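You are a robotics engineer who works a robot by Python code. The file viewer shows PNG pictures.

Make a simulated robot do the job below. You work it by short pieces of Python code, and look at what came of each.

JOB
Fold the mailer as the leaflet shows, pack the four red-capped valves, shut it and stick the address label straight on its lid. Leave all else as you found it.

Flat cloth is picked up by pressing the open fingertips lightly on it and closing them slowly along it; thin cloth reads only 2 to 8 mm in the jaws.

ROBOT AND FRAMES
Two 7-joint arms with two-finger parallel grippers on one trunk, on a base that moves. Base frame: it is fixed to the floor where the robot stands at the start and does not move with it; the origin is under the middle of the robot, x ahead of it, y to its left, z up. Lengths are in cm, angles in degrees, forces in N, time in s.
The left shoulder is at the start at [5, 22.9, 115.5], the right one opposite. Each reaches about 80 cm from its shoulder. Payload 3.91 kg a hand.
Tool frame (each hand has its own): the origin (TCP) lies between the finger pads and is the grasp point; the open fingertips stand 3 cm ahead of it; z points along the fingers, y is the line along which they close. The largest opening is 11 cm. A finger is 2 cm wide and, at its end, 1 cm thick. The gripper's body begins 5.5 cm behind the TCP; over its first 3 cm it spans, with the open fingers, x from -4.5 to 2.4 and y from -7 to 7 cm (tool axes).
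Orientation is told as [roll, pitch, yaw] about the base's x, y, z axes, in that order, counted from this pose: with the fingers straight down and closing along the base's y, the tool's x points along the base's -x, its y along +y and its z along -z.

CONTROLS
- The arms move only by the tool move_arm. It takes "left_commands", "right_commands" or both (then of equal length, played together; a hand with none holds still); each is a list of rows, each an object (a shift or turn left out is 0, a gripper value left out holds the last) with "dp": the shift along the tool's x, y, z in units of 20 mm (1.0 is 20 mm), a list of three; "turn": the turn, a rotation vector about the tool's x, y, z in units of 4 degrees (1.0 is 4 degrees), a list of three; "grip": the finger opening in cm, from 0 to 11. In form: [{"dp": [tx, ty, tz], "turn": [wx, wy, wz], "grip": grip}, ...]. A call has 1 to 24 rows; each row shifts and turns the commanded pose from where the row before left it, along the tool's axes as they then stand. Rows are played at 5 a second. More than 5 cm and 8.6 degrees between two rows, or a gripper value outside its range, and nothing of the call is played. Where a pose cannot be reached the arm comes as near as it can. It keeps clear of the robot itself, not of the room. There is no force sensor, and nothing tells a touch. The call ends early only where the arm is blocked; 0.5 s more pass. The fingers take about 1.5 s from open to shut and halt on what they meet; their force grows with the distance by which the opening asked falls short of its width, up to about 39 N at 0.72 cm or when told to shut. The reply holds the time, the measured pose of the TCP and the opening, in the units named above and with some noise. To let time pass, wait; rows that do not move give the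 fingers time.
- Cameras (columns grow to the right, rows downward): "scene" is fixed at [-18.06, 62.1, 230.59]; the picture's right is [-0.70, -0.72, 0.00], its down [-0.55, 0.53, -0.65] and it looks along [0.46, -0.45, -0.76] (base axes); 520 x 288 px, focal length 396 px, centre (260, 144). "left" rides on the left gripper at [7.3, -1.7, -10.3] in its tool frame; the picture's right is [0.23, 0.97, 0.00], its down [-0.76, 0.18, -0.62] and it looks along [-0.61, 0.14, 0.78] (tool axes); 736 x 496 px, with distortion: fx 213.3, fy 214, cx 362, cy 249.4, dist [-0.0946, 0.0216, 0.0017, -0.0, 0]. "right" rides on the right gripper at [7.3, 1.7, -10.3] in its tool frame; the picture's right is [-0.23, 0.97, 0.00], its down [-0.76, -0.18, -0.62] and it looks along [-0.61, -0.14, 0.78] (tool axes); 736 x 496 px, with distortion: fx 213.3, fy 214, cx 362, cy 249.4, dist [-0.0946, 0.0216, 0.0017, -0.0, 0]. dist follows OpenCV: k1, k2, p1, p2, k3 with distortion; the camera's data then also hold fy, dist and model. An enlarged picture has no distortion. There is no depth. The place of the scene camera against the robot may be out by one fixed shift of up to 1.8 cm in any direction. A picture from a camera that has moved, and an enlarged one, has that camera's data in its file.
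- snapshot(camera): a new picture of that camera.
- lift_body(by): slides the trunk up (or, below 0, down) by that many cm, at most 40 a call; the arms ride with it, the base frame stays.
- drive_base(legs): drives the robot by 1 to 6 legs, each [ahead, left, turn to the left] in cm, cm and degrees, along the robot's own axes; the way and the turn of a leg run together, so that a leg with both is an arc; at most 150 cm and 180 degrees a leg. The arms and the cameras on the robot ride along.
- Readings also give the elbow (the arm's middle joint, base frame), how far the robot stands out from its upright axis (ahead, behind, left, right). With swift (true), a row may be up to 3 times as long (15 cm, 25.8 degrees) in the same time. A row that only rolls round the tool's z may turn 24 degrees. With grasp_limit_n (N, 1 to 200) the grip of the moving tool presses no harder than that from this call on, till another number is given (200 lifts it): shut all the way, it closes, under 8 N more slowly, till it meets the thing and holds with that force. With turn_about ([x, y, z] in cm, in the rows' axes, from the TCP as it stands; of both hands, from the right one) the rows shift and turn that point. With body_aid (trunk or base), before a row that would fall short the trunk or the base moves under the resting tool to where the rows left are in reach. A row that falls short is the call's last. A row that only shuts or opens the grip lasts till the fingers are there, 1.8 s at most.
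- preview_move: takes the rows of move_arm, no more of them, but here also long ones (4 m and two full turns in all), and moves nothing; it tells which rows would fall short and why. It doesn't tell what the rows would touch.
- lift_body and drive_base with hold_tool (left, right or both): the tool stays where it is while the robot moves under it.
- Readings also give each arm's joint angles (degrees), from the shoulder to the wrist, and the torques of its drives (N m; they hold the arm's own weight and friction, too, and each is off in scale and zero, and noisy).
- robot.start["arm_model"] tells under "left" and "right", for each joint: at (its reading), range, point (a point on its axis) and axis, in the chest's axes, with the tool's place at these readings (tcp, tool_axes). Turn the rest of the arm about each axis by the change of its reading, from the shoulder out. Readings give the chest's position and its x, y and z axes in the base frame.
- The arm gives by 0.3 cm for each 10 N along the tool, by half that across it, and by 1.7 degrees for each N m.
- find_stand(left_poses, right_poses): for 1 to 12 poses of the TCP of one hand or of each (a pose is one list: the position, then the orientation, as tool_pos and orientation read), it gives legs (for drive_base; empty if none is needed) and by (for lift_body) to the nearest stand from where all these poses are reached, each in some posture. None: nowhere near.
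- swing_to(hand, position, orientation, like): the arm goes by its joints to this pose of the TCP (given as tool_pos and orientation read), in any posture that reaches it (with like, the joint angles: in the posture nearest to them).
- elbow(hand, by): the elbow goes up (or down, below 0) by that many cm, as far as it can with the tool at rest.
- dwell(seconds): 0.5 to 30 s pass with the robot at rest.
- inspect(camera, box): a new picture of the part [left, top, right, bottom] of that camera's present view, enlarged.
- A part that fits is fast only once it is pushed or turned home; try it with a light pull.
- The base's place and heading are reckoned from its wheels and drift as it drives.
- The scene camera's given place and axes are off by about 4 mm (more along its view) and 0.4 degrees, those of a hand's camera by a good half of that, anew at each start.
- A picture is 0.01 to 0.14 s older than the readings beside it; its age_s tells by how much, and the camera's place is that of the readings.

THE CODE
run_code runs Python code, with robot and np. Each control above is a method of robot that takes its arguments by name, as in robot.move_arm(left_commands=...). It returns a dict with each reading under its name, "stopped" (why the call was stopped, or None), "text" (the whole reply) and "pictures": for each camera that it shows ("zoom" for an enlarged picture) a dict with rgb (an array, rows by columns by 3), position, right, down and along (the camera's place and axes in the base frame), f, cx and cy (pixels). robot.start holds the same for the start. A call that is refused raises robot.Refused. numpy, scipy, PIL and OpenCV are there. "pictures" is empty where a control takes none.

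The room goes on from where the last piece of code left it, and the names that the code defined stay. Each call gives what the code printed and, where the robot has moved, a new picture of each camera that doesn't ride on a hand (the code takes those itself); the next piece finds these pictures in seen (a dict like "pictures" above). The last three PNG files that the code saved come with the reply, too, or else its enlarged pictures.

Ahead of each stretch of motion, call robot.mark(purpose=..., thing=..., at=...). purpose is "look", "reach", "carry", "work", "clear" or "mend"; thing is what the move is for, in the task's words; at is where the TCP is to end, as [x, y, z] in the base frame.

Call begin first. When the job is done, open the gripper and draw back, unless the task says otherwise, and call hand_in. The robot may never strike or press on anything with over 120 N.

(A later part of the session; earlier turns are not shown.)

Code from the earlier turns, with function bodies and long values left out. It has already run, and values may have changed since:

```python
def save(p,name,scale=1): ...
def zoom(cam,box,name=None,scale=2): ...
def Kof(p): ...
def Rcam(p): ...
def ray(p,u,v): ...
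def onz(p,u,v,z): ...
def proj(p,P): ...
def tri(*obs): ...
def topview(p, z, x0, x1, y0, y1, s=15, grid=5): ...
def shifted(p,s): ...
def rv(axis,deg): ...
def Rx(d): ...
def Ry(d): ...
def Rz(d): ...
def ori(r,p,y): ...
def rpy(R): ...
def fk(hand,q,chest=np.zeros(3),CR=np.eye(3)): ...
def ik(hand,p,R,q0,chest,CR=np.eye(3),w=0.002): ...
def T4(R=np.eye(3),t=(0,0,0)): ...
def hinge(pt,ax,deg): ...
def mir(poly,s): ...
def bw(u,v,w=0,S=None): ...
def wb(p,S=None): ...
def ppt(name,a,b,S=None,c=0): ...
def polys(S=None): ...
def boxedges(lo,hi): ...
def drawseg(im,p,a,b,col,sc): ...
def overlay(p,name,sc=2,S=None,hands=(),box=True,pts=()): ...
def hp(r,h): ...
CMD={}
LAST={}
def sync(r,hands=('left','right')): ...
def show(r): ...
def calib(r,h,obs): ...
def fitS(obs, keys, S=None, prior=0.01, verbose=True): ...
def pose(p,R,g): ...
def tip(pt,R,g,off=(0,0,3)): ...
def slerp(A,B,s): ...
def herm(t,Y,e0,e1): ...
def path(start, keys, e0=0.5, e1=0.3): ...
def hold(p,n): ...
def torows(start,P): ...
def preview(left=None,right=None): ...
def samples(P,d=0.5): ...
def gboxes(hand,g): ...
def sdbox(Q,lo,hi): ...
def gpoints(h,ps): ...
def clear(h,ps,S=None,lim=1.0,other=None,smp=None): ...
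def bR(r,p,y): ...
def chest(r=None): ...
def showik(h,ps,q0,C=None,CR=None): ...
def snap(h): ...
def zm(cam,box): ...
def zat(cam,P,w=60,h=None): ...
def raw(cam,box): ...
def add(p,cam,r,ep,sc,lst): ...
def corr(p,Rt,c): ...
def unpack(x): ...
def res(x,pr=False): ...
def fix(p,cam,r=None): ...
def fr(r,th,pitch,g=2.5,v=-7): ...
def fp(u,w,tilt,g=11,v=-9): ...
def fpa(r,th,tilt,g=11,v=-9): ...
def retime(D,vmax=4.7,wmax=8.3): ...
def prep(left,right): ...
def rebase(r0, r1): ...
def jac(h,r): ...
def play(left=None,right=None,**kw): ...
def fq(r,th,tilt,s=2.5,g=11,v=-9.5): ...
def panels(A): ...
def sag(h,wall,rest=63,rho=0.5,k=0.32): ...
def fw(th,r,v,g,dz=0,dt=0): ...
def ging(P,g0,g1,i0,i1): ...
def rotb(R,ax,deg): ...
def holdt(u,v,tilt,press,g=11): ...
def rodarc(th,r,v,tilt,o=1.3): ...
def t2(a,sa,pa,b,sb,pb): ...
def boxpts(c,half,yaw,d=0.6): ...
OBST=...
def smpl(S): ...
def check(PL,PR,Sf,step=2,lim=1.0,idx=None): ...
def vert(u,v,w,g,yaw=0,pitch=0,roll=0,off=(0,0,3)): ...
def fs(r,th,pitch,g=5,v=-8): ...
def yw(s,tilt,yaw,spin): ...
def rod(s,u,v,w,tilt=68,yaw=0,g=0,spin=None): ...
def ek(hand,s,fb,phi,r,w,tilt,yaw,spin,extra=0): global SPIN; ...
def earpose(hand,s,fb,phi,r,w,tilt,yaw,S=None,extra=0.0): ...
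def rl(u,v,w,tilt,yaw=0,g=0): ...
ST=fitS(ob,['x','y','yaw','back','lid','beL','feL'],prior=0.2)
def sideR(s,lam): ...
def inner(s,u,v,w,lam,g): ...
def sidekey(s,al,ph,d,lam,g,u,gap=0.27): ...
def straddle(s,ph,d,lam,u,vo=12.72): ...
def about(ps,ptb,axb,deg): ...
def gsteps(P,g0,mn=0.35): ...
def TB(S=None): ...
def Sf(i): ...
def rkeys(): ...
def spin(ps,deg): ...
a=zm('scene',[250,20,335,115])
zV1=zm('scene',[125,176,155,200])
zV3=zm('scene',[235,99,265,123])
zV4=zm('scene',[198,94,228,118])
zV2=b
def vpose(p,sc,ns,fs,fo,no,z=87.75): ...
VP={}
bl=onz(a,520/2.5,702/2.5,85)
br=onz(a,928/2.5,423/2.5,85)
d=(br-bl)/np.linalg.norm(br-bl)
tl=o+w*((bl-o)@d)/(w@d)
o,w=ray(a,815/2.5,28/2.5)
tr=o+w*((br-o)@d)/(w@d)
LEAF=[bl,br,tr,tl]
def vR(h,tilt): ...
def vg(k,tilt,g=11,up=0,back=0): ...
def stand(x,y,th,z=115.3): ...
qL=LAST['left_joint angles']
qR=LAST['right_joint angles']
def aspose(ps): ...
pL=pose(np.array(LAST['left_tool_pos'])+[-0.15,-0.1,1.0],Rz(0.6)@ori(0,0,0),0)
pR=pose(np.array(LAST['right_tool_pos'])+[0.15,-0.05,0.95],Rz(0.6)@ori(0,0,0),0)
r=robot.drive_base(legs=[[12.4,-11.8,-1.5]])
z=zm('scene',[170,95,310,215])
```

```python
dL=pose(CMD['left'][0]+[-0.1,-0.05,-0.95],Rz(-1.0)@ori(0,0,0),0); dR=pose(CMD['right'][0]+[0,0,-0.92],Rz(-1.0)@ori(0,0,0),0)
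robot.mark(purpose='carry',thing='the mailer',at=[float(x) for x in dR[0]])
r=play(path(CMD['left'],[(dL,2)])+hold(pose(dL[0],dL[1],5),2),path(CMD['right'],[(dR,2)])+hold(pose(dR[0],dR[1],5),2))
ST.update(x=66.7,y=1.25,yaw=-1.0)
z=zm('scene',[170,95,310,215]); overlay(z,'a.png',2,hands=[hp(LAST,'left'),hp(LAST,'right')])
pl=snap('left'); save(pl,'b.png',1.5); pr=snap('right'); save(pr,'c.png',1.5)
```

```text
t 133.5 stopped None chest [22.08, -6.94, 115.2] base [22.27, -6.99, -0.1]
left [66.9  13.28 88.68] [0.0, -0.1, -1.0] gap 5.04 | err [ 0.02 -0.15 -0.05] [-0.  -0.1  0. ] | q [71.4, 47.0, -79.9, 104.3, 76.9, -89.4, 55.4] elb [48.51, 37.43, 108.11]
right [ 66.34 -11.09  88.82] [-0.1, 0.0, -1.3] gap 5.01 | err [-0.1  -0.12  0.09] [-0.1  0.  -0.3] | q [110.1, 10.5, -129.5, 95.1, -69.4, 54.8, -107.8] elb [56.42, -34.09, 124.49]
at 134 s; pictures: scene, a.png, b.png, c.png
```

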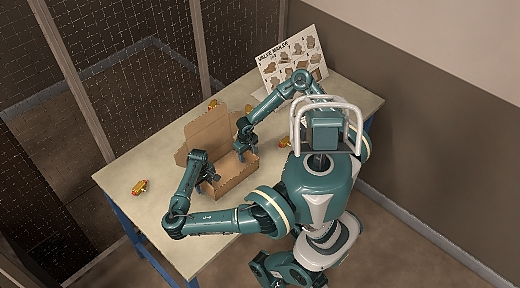

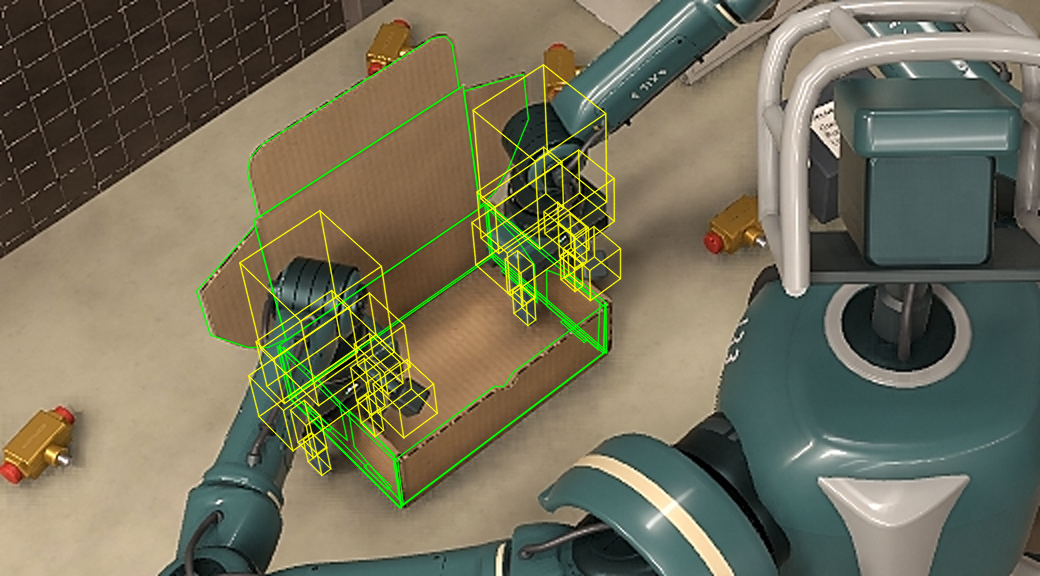

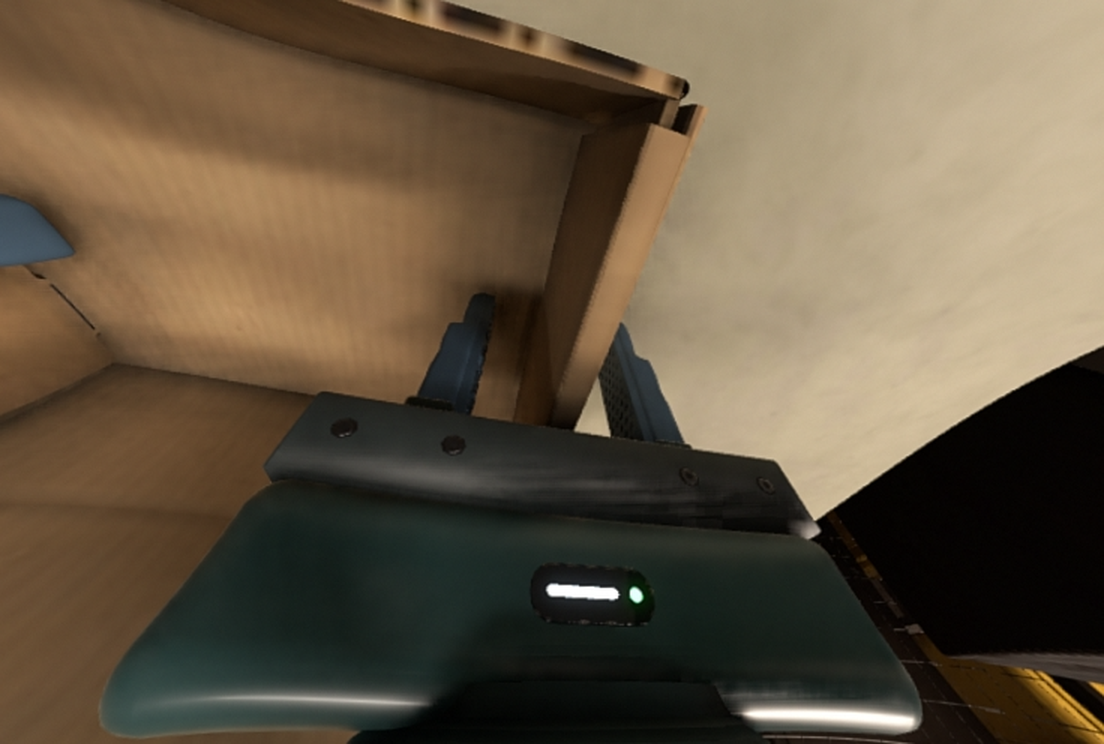

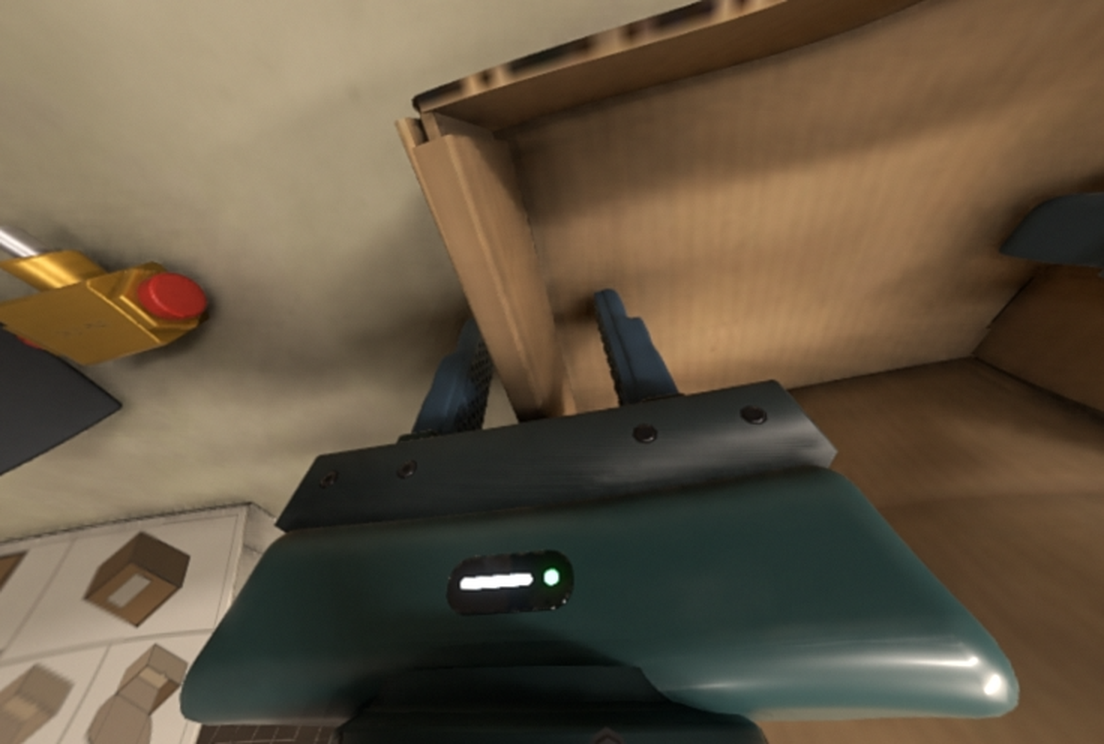

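```python
def vpts(x,y,h,z=85.0):
    G=np.array([[a,b,c] for a in np.linspace(-1.45,1.45,5) for b in np.linspace(-2.55,2.55,7) for c in np.linspace(0,2.8,4)]+[[a,b,1.4+c] for b in (-3.65,3.65) for a,c in ((1,0),(-1,0),(0,1),(0,-1),(0,0))]+[[a,b,1.4+c] for a in (-2.5,-3.65) for b,c in ((.5,0),(-.5,0),(0,.5))])
    return G@Rz(h).T+[x,y,z]
for k in VP: OBST['V%d'%k]=vpts(*VP[k])
OBST['leaf']=np.array([LEAF[0]+(LEAF[1]-LEAF[0])*a+(LEAF[3]-LEAF[0])*b for a in np.linspace(0,1,30) for b in np.linspace(0,1,25)])
ST.update(x=66.6,y=1.1)
l0=CMD['left']; r0=CMD['right']
l1=pose(l0[0]+[0,0,8.6],l0[1],5); r1=pose(r0[0]+[0,0,8.6],r0[1],5)
hL=vg(1,15,9.6,back=7); hR=vg(2,7,9.2,back=8)
l2=pose([70.5,27.5,98.5],slerp(l0[1],hL[1],0.5),9.6)
PL=path(l0,[(l1,3),(l2,5),(hL,5)]); PR=path(r0,[(r1,3),(pose([62,-21,99],slerp(r0[1],hR[1],.5),9.2),4),(hR,4)])
check(PL,PR,ST,step=1,lim=1.5)
print(clear('left',vg(1,15,9.6),smp=smpl(ST),lim=2),'|',clear('right',vg(2,7,9.2),smp=smpl(ST),lim=2))
preview(PL,PR)
```

```text
V1[f-:1.1 f+:1.1] table:0.37 | V2[f-:0.9 f+:0.9 F-:2.0] disp[body:0.9 F-:1.2 f-:1.8] table:0.48
preview(13): every row is in reach
at 134 s; pictures: scene
```

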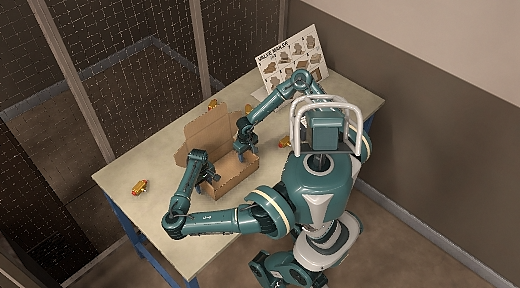

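```python
robot.mark(purpose='reach',thing='the two near red-capped valves',at=[float(x) for x in vg(2,7)[0]])
r=play(PL,PR)
def vlines(x,y,h,z=85.0):
    T=lambda a,b,c:Rz(h)@np.array([a,b,c])+[x,y,z]
    top=[T(-1.45,2.5,2.75),T(-1.45,-2.5,2.75),T(1.45,-2.5,2.75),T(1.45,2.5,2.75)]
    return top+[T(-3.65,0,1.4),T(0,3.65,1.4),T(0,-3.65,1.4)]
za=zat('left',[VP[1][0],VP[1][1],86.4],70); overlay(za,'a.png',1.5,box=False,pts=vlines(*VP[1]))
zb=zat('right',[VP[2][0],VP[2][1],86.4],70); overlay(zb,'b.png',1.5,box=False,pts=vlines(*VP[2]))
z=zm('scene',[170,105,290,205]); overlay(z,'c.png',2)
```

```text
t 136.6 stopped None chest [22.08, -6.94, 115.25] base [22.27, -6.99, -0.1]
left [83.71 32.51 95.26] [0.1, -14.9, 15.2] gap 9.63 | err [ 0.1  -0.13 -0.03] [0.1 0.1 0.1] | q [79.0, 46.5, -72.8, 63.0, 71.4, -81.8, 30.4] elb [49.7, 37.17, 111.58]
right [ 58.44 -30.57  96.54] [0.1, -6.9, 0.2] gap 9.16 | err [-0.11 -0.05  0.02] [ 0.1  0.1 -0.4] | q [120.4, 60.7, -123.9, 130.6, -89.8, 72.7, -113.8] elb [41.9, -55.87, 122.64]
at 137 s; pictures: scene, a.png, b.png, c.png
```

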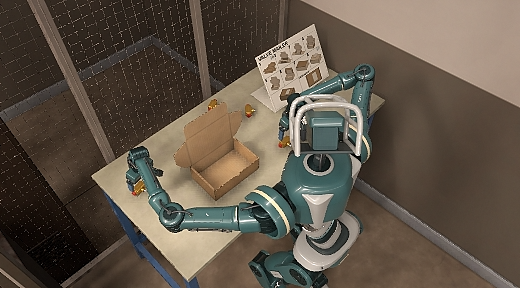

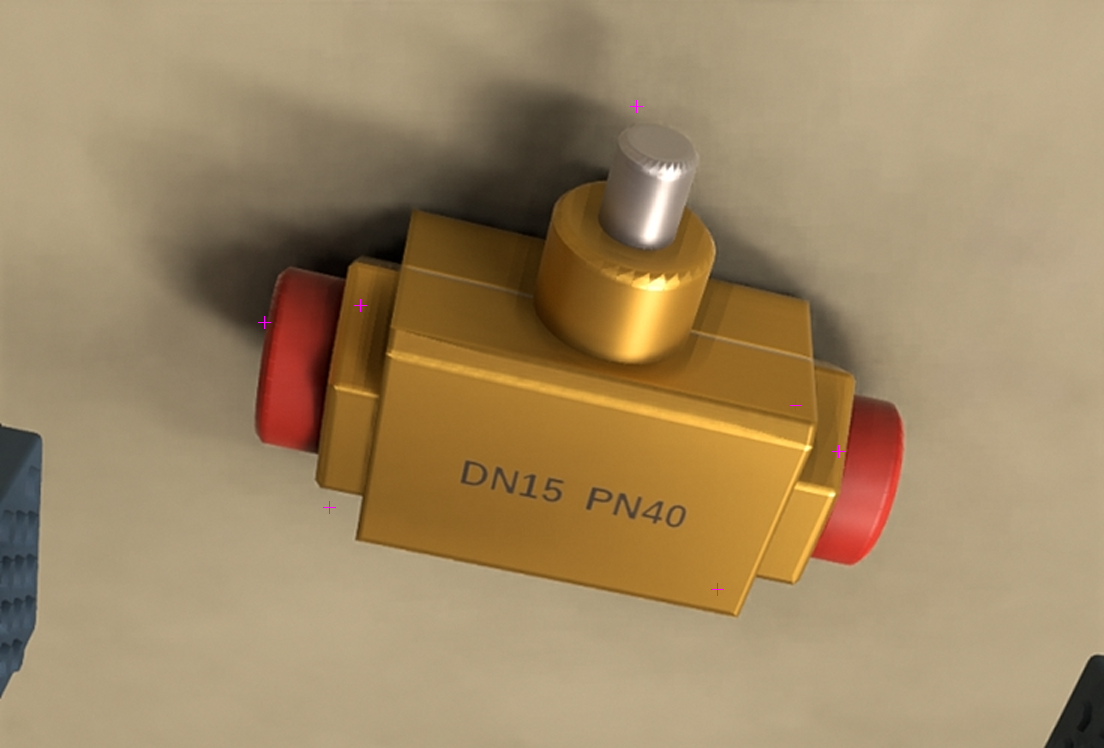

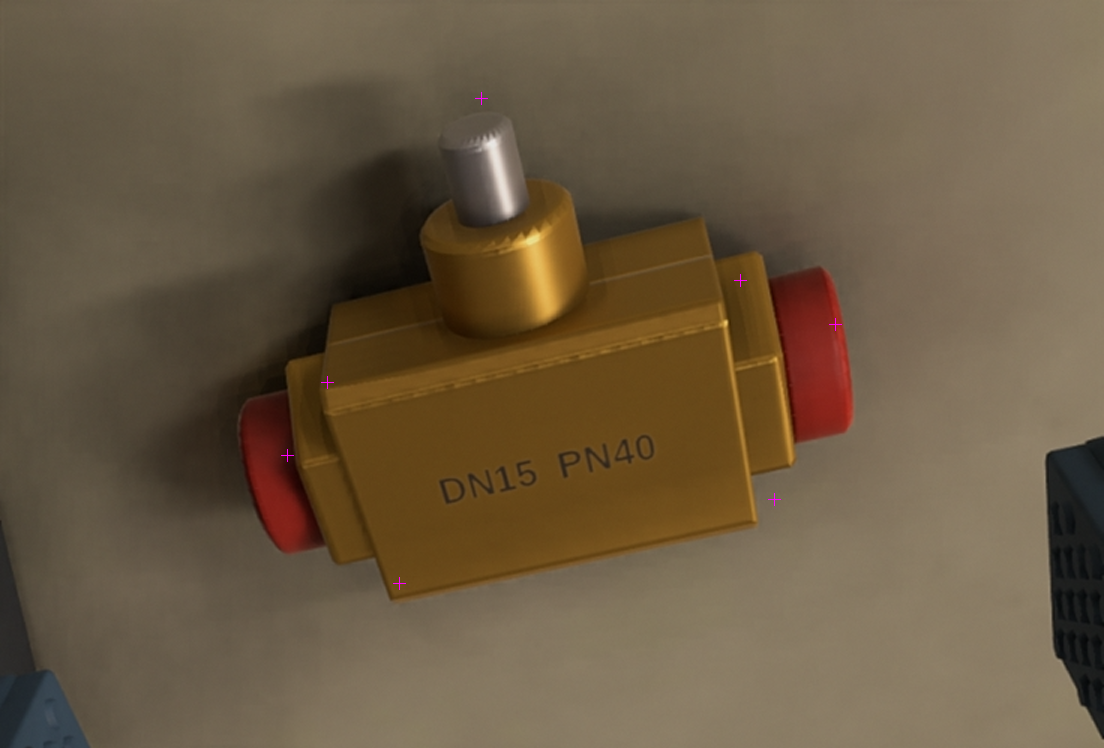

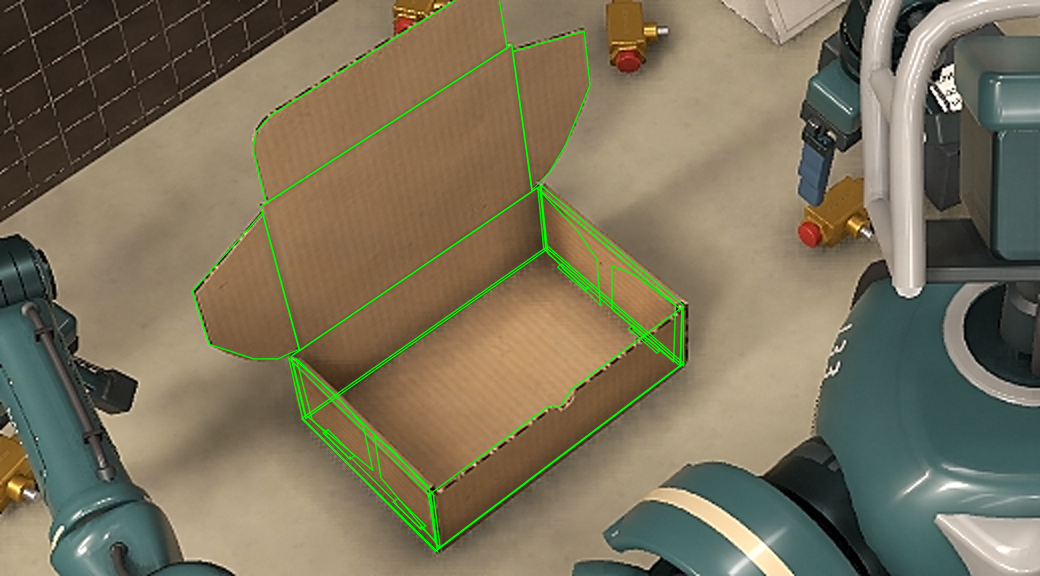

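```python
for z_ in (87.75,87.95):
    v1=vpose(za,1.5,(812,440),(388,345),(357,540),(738,615),z=z_); v2=vpose(zb,1.5,(725,318),(327,410),(392,601),(757,525),z=z_)
print(t2(za,1.5,(812,440),zV1,2,(460,372)),t2(za,1.5,(357,540),zV1,2,(526,105)))
print(t2(zb,1.5,(725,318),zV2,2,(455,352)),t2(zb,1.5,(392,601),zV2,2,(521,133)))
A=onz(za,255/1.5,432/1.5,86.5);B=onz(za,904/1.5,420/1.5,86.5); print(A.round(2),B.round(2),(B-A)@Rz(15)[:,1], (A+B)/2)
A=onz(zb,238/1.5,410/1.5,86.5);B=onz(zb,854/1.5,422/1.5,86.5); print(A.round(2),B.round(2),(B-A)@Rz(0)[:,1], (A+B)/2)
```

```text
[86.2  33.73 87.75] len 4.99 wid 2.89 heading 15.6 stem dir -164.2
[ 60.12 -30.71  87.75] len 4.89 wid 2.81 heading -0.2 stem dir 179.8
[86.05 33.66 87.95] len 4.92 wid 2.85 heading 15.6 stem dir -164.2
[ 60.01 -30.69  87.95] len 4.83 wid 2.78 heading -0.2 stem dir 179.8
(array([83.59, 35.37, 88.39]), [0.15, 0.15]) (array([87.11, 31.45, 88.95]), [0.09, 0.09])
(array([ 58.68, -28.27,  87.38]), [0.19, 0.19]) (array([ 61.44, -33.16,  87.63]), [0.12, 0.12])
[88.37 30.18 86.5 ] [84.1  37.14 86.5 ] 7.829678957273077 [86.2379701  33.65717905 86.5       ]
[ 59.03 -34.54  86.5 ] [ 61.1  -26.76  86.5 ] 7.775025724634656 [ 60.06094891 -30.65025539  86.5       ]
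at 137 s; pictures: none, as the robot has not moved
```

```python
VP[1]=[86.2,33.7,15.6]; VP[2]=[60.1,-30.68,-0.2]
gL=vg(1,15,9.6); gR=vg(2,7,9.2)
PL=path(CMD['left'],[(gL,4)])+[pose(gL[0],gL[1],0)]; PR=path(CMD['right'],[(gR,4)])+[pose(gR[0],gR[1],0)]
r=play(PL,PR)
def vput(u,v,tilt,g,yaw=0,up=0,back=0):
    R=Rz(ST['yaw'])@Ry(-tilt)@ori(0,0,yaw); return tip(bw(u,v,1.45+up)-R[:,2]*back,R,g,off=(0,0,2.2))
pR=vput(3.8,-4.9,10,0); pL=vput(3.8,4.9,15,0)
print(clear('right',pose(pR[0],pR[1],8.6),smp=smpl(ST),lim=2)); print(clear('left',pose(pL[0],pL[1],8.6),smp=smpl(ST),lim=2))
pl=snap('left'); save(pl,'a.png',1); pr=snap('right'); save(pr,'b.png',1)
```

```text
t 138.8 stopped None chest [21.92, -6.8, 115.23] base [22.27, -6.99, -0.1]
left [85.72 33.55 88.4 ] [0.1, -14.9, 15.5] gap 7.81 | err [ 0.07  0.   -0.13] [ 0.1  0.1 -0.1] | q [74.3, 40.6, -74.6, 50.2, 71.3, -72.8, 25.2] elb [51.1, 34.85, 109.13]
right [ 59.7  -30.96  88.67] [0.1, -6.7, -0.2] gap 7.8 | err [-0.13 -0.28  0.09] [0.1 0.3 0. ] | q [105.9, 58.0, -125.2, 125.7, -102.8, 65.0, -110.7] elb [44.13, -55.52, 119.21]
base[f+:0.5 f-:0.5] lid[ctl:1.4] beR[F-:0.9 f-:1.4] sideR[body:1.5 F-:1.7] inR[body:1.2 F-:1.3 f-:1.8] table:0.77
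base[f-:0.4 f+:0.4] beL[F+:0.9 f+:1.4] sideL[body:1.3 F+:1.7] inL[body:0.9 F+:1.3 f+:1.8] table:0.70
at 139 s; pictures: scene, a.png, b.png
```

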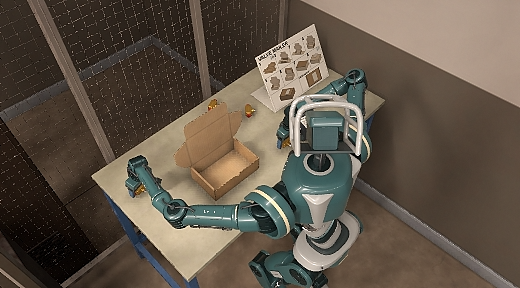

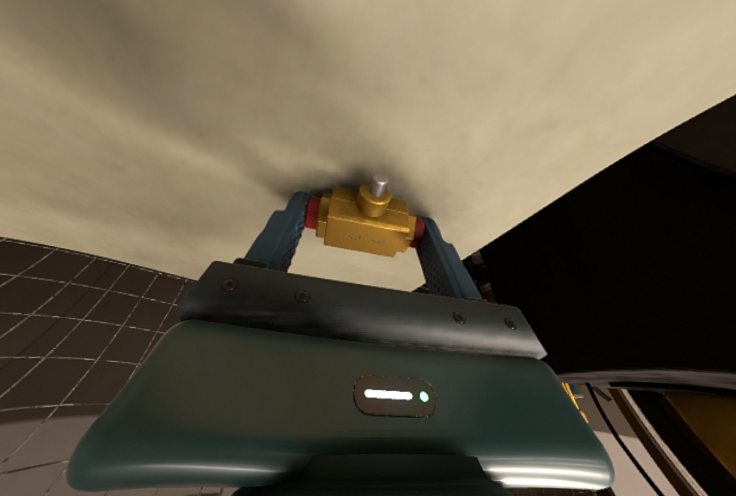

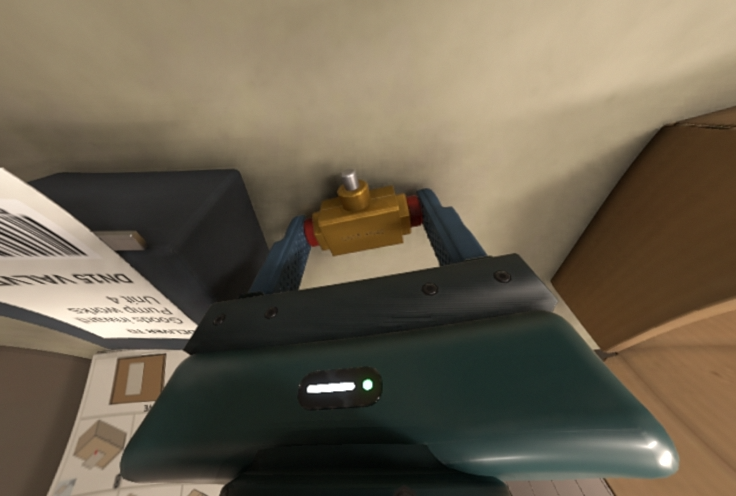

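```python
def G(ps,g): return pose(ps[0],ps[1],g)
del OBST['V1'],OBST['V2']
l0=CMD['left']; r0=CMD['right']
pR=vput(3.8,-4.9,10,0,up=0.1); aR=vput(3.8,-4.9,10,0,back=9.3); pL=vput(3.8,4.9,15,0,up=-0.05); aL=vput(3.8,4.9,15,0,back=9.6)
def vg2(k,tilt,g=11,up=0,back=0):
    x,y,h=VP[k]; R=Rz(h)@Ry(-tilt)@ori(0,0,-180); return tip(np.array([x,y,86.4+up])-R[:,2]*back,R,g,off=(0,0,2.2))
h3=vg2(3,12,9.6,back=7)
PR=path(r0,[(pose([59.6,-29,94.5],r0[1],0),3),(pose([64,-15.5,99.6],slerp(r0[1],pR[1],.6),0),4),(aR,4),(pR,4)])
PR+=hold(G(pR,8.7),2)
m1=pose([67.5,-19,100],slerp(pR[1],h3[1],0.3),9.6); m2=pose([75,-32,99],slerp(pR[1],h3[1],0.68),9.6)
PR+=path(G(pR,8.7),[(G(aR,8.7),3),(m1,5),(m2,6),(h3,6)])
PL=path(l0,[(pose([82.5,33,96],l0[1],0),5),(pose([69,29,100],slerp(l0[1],pL[1],.6),0),10),(pose([66.5,19,100],pL[1],0),6),(aL,5),(pL,4)])
PL+=hold(G(pL,8.7),2)+path(G(pL,8.7),[(G(aL,8.7),3)])
print(len(PL),len(PR)); check(PL,PR,ST,step=1,lim=1.6)
def held(ps): return vpts(0,0,0,-1.4)@(ps[1]@ori(0,0,0).T).T+ps[0]+ps[1]@[0,0,2.2]
B=np.vstack(list(samples(polys(ST)).values()))
from scipy.spatial import cKDTree
T=cKDTree(B); print([round(T.query(held(p))[0].min(),1) for p in PR[:15]]); print([round(T.query(held(p))[0].min(),1) for p in PL[:30]])
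preview(PL,PR)
```

```text
35 37
0 L table:1.52 | R 
14 L  | R base[f+:0.6 f-:0.6] lid[ctl:1.4] sideR[body:1.5] inR[body:1.3] table:0.87
15 L  | R base[f+:0.6 f-:0.6] lid[ctl:1.4] beR[F-:0.8 f-:1.4] sideR[body:1.5] inR[F-:1.2 body:1.3] table:0.87
16 L  | R base[f+:0.6 f-:0.6] lid[ctl:1.4] beR[F-:0.8 f-:1.4] sideR[body:1.5] inR[F-:1.2 body:1.3] table:0.87
17 L  | R beR[F-:0.9 f-:1.3] inR[F-:1.2]
18 L  | R beR[f-:1.5]
29 L base[f+:0.4 f-:0.4] sideL[body:1.2] inL[body:0.9] table:0.65 | R 
30 L base[f-:0.4 f+:0.4] beL[F+:0.8 f+:1.4] sideL[body:1.2] inL[body:0.9 F+:1.2] table:0.65 | R 
31 L base[f-:0.4 f+:0.4] beL[F+:0.8 f+:1.4] sideL[body:1.2] inL[body:0.9 F+:1.2] table:0.65 | R 
32 L beL[F+:0.9 f+:1.3] inL[F+:1.2] | R 
33 L beL[f+:1.6] | R 
36 L  | R leaf[body:1.3]
[np.float64(15.5), np.float64(15.0), np.float64(14.2), np.float64(12.1), np.float64(8.7), np.float64(5.3), np.float64(3.4), np.float64(2.8), np.float64(2.5), np.float64(3.4), np.float64(4.0), np.float64(3.2), np.float64(3.0), np.float64(1.6), np.float64(0.1)]
[np.float64(18.7), np.float64(17.5), np.float64(16.2), np.float64(14.9), np.float64(14.0), np.float64(13.2), np.float64(12.2), np.float64(11.3), np.float64(10.3), np.float64(9.4), np.float64(8.8), np.float64(8.4), np.float64(8.2), np.float64(8.1), np.float64(7.9), np.float64(7.5), np.float64(7.1), np.float64(6.9), np.float64(6.5), np.float64(5.6), np.float64(4.4), np.float64(3.2), np.float64(2.9), np.float64(2.7), np.float64(3.7), np.float64(4.0), np.float64(3.4), np.float64(3.0), np.float64(1.4), np.float64(0.1)]
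preview(38): every row is in reach
at 139 s; pictures: scene
```

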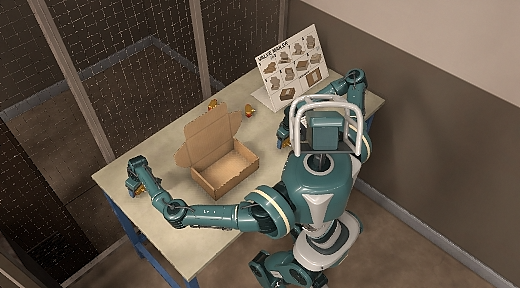

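```python
h3=vg2(3,10,9.6,up=6); h3[0]=h3[0]+[-1.0,1.2,0]
m1=pose([67.5,-19,100],slerp(pR[1],h3[1],0.3),9.6); m2=pose([75,-31,98.5],slerp(pR[1],h3[1],0.68),9.6)
PR=PR[:17]+path(G(pR,8.7),[(G(aR,8.7),3),(m1,5),(m2,6),(h3,6)])
for p in PR[20:]:
    c=clear('right',p,smp=smpl(ST),lim=3)
    if c: print(c)
robot.mark(purpose='carry',thing='first red-capped valve into the mailer',at=[float(x) for x in pR[0]])
r=play(PL[:17],PR[:17])
pr=snap('right'); overlay(pr,'a.png',1.5); pl=snap('left'); save(pl,'b.png',1)
z=zm('scene',[170,105,290,205]); overlay(z,'c.png',2)
```

```text
sideR[f-:2.7] inR[f-:2.7]
lid[ctl:3.0]
dustR[ctl:2.6]
dustR[f+:2.4 body:2.6 F+:2.7]
dustR[F+:2.0 f+:2.3 body:2.6]
t 142.8 stopped None chest [22.0, -6.93, 115.55] base [22.27, -6.99, -0.1]
left [67.89 26.61 99.95] [-0.1, -14.8, 3.1] gap 7.81 | err [ 0.08 -0.1  -0.05] [-0.1  0.2  0.1] | q [76.4, 69.7, -68.7, 111.9, 78.5, -88.9, 43.6] elb [39.77, 44.32, 113.04]
right [69.91 -4.01 89.11] [0.1, -9.8, -1.0] gap 8.7 | err [-0.02 -0.15  0.11] [0.1 0.2 0. ] | q [97.8, 4.7, -114.3, 84.5, -89.7, 65.5, -99.0] elb [57.65, -30.71, 118.93]
at 143 s; pictures: scene, a.png, b.png, c.png
```

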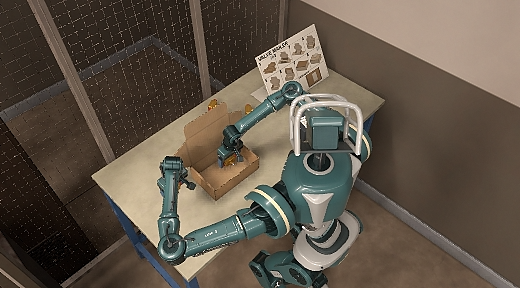

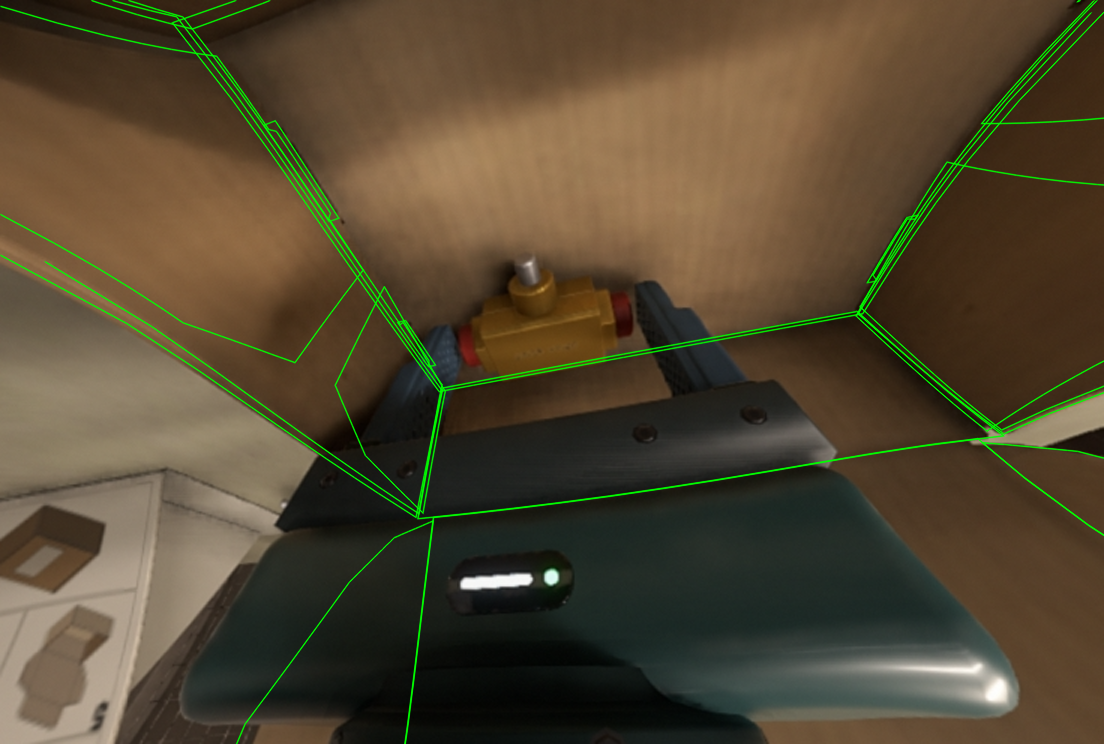

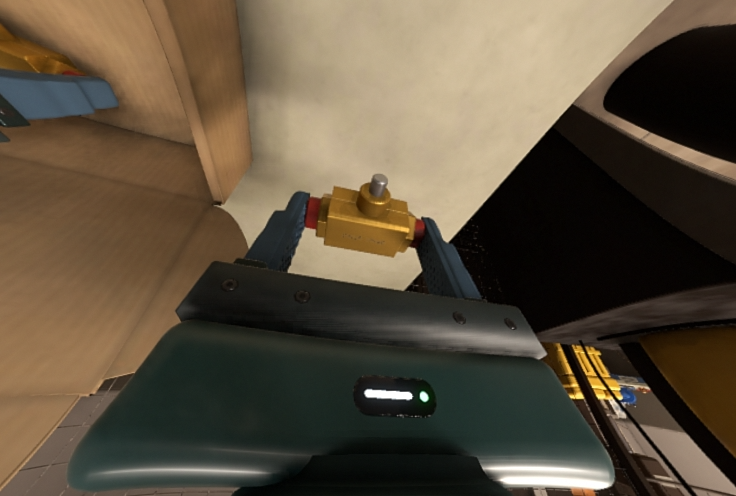

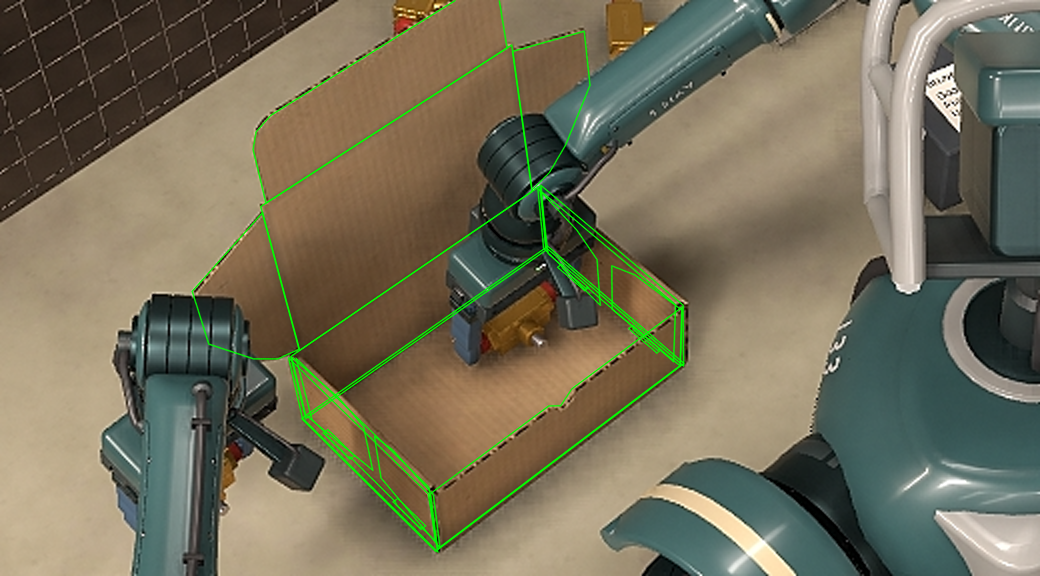

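```python
robot.mark(purpose='carry',thing='second red-capped valve into the mailer',at=[float(x) for x in pL[0]])
r=play(PL[17:],PR[17:])
zb=zat('right',[VP[3][0],VP[3][1],86.4],70); overlay(zb,'b.png',1.5,box=False,pts=vlines(*VP[3]))
z=zm('scene',[170,90,290,205]); overlay(z,'c.png',2)
pr=snap('right'); overlay(pr,'a.png',1.5,pts=vlines(*VP[4])+LEAF)
```

```text
t 147.7 stopped None chest [22.16, -6.8, 115.73] base [22.27, -6.99, -0.1]
left [67.47  5.94 97.87] [-0.2, -15.0, -0.6] gap 8.7 | err [ 0.04 -0.05 -0.26] [-0.2  0.   0.3] | q [77.2, 38.4, -73.9, 113.4, 69.6, -96.2, 70.2] elb [52.28, 33.73, 110.67]
right [ 85.55 -31.34  94.41] [-0.3, 10.0, -130.4] gap 9.61 | err [-0.19 -0.25 -0.16] [ 0.2  0.2 -0.3] | q [97.0, 27.6, -112.7, 51.6, -67.5, 70.3, -30.1] elb [55.38, -42.7, 118.23]
at 148 s; pictures: scene, b.png, c.png, a.png
```

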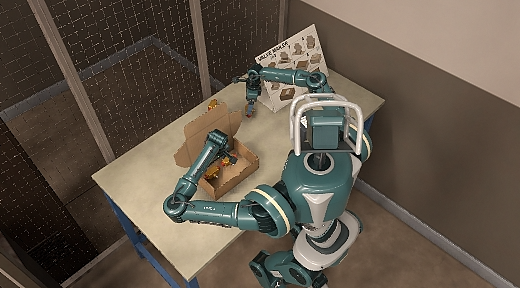

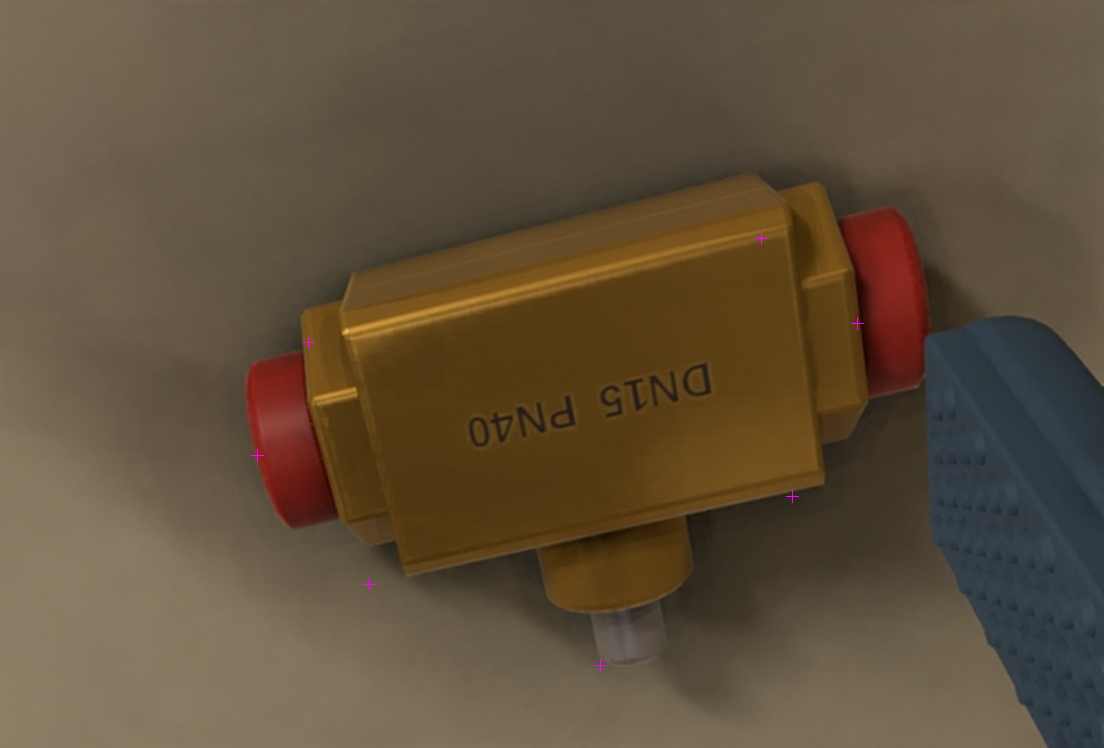

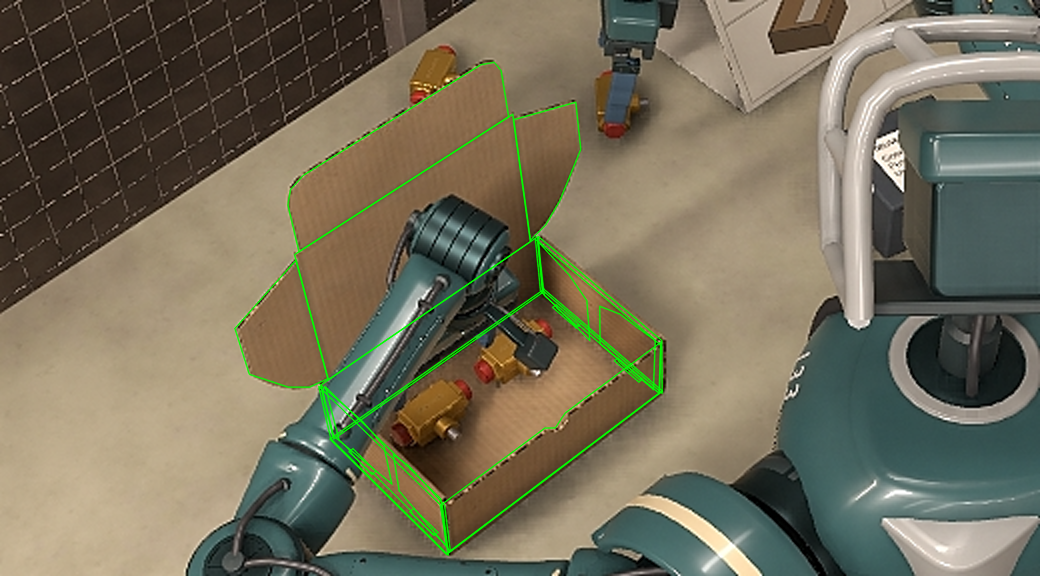

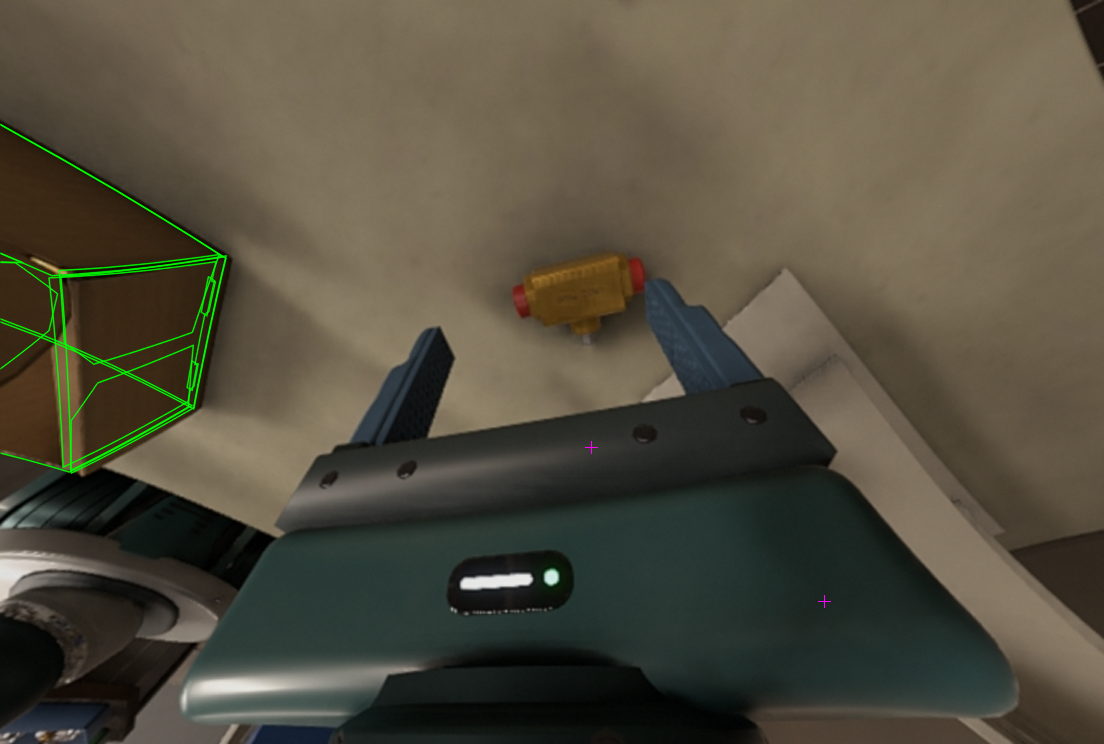

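```python
VP[3]=vpose(zb,1.5,(407,572),(824,482),(788,222),(343,330))
tq0=np.array(LAST['right_joint torques']); q0_=np.array(LAST['right_joint angles'])
g3=vg2(3,10,9.6); print(clear('right',g3,smp=smpl(ST),lim=3))
p3=vput(-2.0,4.9,5,0,yaw=-180,up=0.12); a3=vput(-2.0,4.9,5,0,yaw=-180,up=9.4)
OBST['P1']=vpts(*bw(3.8,4.9)[:2],ST['yaw'],85.28); OBST['P2']=vpts(*bw(3.8,-4.9)[:2],ST['yaw'],85.28)
print(clear('right',G(p3,8.7),smp=smpl(ST),lim=3))
```

```text
[ 87.32 -32.19  87.75] len 4.89 wid 2.90 heading 50.5 stem dir -128.7
V3[f-:0.8 f+:1.5 F-:1.9] leaf[ctl:2.1 wrist:2.3] table:0.44
base[f+:0.7 f-:0.7] front[ctl:1.7] lid[cam:1.6] feL[F-:0.8 f-:1.3 body:1.8] beL[F-:1.9 f-:1.9] sideL[F-:1.6 body:1.8 f-:2.1] inL[F-:1.2 body:1.6 f-:1.7] table:0.97
at 148 s; pictures: none, as the robot has not moved
```

```python
park=pose([62,27,109],Rz(-40)@Ry(-10)@ori(0,0,0),5)
l0=CMD['left']; r0=CMD['right']
PL=path(l0,[(pose([64,15,103],slerp(l0[1],park[1],0.3),8.7),3),(park,4)])
PR=path(r0,[(pose(g3[0]+[-0.1,0.1,2.5],g3[1],9.6),3),(g3,3)])+[g3]
robot.mark(purpose='reach',thing='third red-capped valve',at=[float(x) for x in g3[0]])
play(PL,PR); r=play(None,[G(g3,0)])
del OBST['V3']
PR=path(G(g3,0),[(pose(r0[0],r0[1],0),3),(pose([74,-27.5,98.5],slerp(g3[1],p3[1],0.2),0),4),(pose([63,-16,99.5],slerp(g3[1],p3[1],0.65),0),4),(a3,5),(p3,4)])
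check(None,PR,ST,step=1,lim=2.5)
print([round(T.query(held(p))[0].min(),1) for p in PR])
preview(None,PR)
```

```text
t 149.6 stopped None chest [22.17, -6.8, 115.73] base [22.27, -6.99, -0.1]
left [ 62.    26.76 108.85] [0.0, -10.0, -40.2] gap 5.01 | err [ 0.   -0.24 -0.15] [ 0.  -0.  -0.2] | q [81.6, 73.7, -57.2, 113.2, 98.1, -103.6, 0.3] elb [37.7, 45.32, 115.15]
right [ 86.85 -32.73  88.49] [-0.2, 10.0, -129.8] gap 9.61 | err [-0.23 -0.25 -0.08] [ 0.1  0.2 -0.3] | q [88.8, 23.8, -111.5, 40.4, -67.1, 67.2, -37.8] elb [56.32, -40.7, 114.28]
t 150.6 stopped None chest [22.15, -6.79, 115.73] base [22.27, -6.99, -0.1]
left [ 62.    26.76 108.84] [-0.2, -9.8, -40.1] gap 5.01 | err [ 0.   -0.24 -0.16] [-0.   0.3 -0.1] | q [81.7, 73.7, -57.3, 113.2, 98.0, -103.7, 0.5] elb [37.31, 45.28, 115.35]
right [ 86.82 -32.72  88.5 ] [-0.1, 10.0, -129.8] gap 7.77 | err [-0.26 -0.24 -0.07] [ 0.1  0.1 -0.3] | q [88.8, 23.9, -111.5, 40.6, -67.2, 67.1, -37.6] elb [56.32, -40.7, 114.28]
0 L  | R table:2.14
13 L  | R lid[cam:2.5] tuck[cam:2.5]
14 L  | R lid[cam:2.3] tuck[cam:2.3]
15 L  | R lid[cam:2.2] tuck[cam:2.2]
16 L  | R lid[cam:2.1] tuck[cam:2.3]
17 L  | R lid[cam:1.9]
18 L  | R base[f+:2.4 f-:2.4] lid[cam:1.7] P1[f+:1.3 f-:1.3]
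19 L  | R base[f+:0.7 f-:0.7] front[ctl:1.7] lid[cam:1.6] feL[body:1.8] sideL[body:1.8] inL[body:1.6] P1[f+:1.1 f-:1.1] table:0.97
[np.float64(18.8), np.float64(17.1), np.float64(15.4), np.float64(13.5), np.float64(11.1), np.float64(8.9), np.float64(7.7), np.float64(6.3), np.float64(6.0), np.float64(5.8), np.float64(3.7), np.float64(2.8), np.float64(3.5), np.float64(5.0), np.float64(5.3), np.float64(4.1), np.float64(3.5), np.float64(3.0), np.float64(1.8), np.float64(0.1)]
preview(21): every row is in reach
at 151 s; pictures: scene
```

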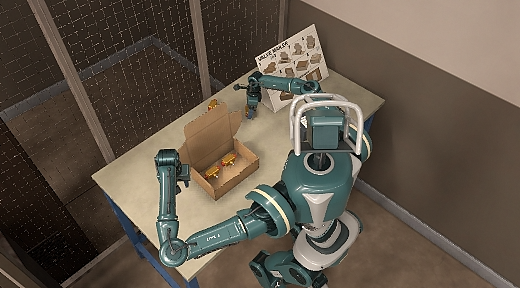

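```python
robot.mark(purpose='carry',thing='third red-capped valve into the mailer',at=[float(x) for x in p3[0]])
r=play(None,PR+hold(G(p3,8.7),2))
OBST['P3']=vpts(*bw(-2.0,4.9)[:2],ST['yaw'],85.28)
z=zm('scene',[170,105,290,205]); overlay(z,'c.png',2); pr=snap('right'); overlay(pr,'a.png',1.5)
VP[4]=[102.52+0.3,-21.57-0.15,30.2]
for th in (30,34,38):
  for t in (10,12):
    print(th,t,end=''); showik('right',vg2(4,t),LAST['right_joint angles'],*stand(22.2,-6.9,th,115.7))
print(clear('right',vg2(4,12,9.6),smp=smpl(ST),lim=4))
```

```text
t 155.5 stopped None chest [22.07, -6.84, 116.05] base [22.27, -6.99, -0.1]
left [ 62.    26.77 108.81] [-0.2, -9.8, -40.1] gap 5.01 | err [ 0.   -0.23 -0.19] [-0.   0.3 -0.1] | q [82.3, 74.0, -58.6, 113.4, 98.0, -103.0, 0.3] elb [37.43, 45.21, 115.57]
right [64.19  5.97 88.95] [0.0, 4.9, 179.0] gap 8.71 | err [-0.3  -0.07 -0.09] [ 0.   0.1 -0. ] | q [100.4, -14.1, -118.3, 73.9, -75.4, 63.5, 84.1] elb [56.53, -20.64, 120.25]
30 10  q [  83.   32. -117.    8.  -56.   70.  -27.] err 0.95 elbow [ 69. -24. 111.]
30 12  q [  83.   33. -117.    8.  -54.   69.  -28.] err 0.43 elbow [ 69. -24. 111.]
34 10  q [  83.   40. -108.   13.  -65.   71.  -25.] err 0.02 elbow [ 70. -25. 112.]
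34 12  q [  85.   46. -109.   24.  -66.   66.  -21.] err 0.01 elbow [ 70. -28. 113.]
38 10  q [  86.   53. -112.   29.  -66.   67.  -19.] err 0.00 elbow [ 71. -28. 114.]
38 12  q [  88.   56. -112.   35.  -67.   64.  -17.] err 0.00 elbow [ 70. -30. 114.]
V4[f-:0.9 f+:1.4 F-:1.9] table:0.41
at 156 s; pictures: scene, c.png, a.png
```

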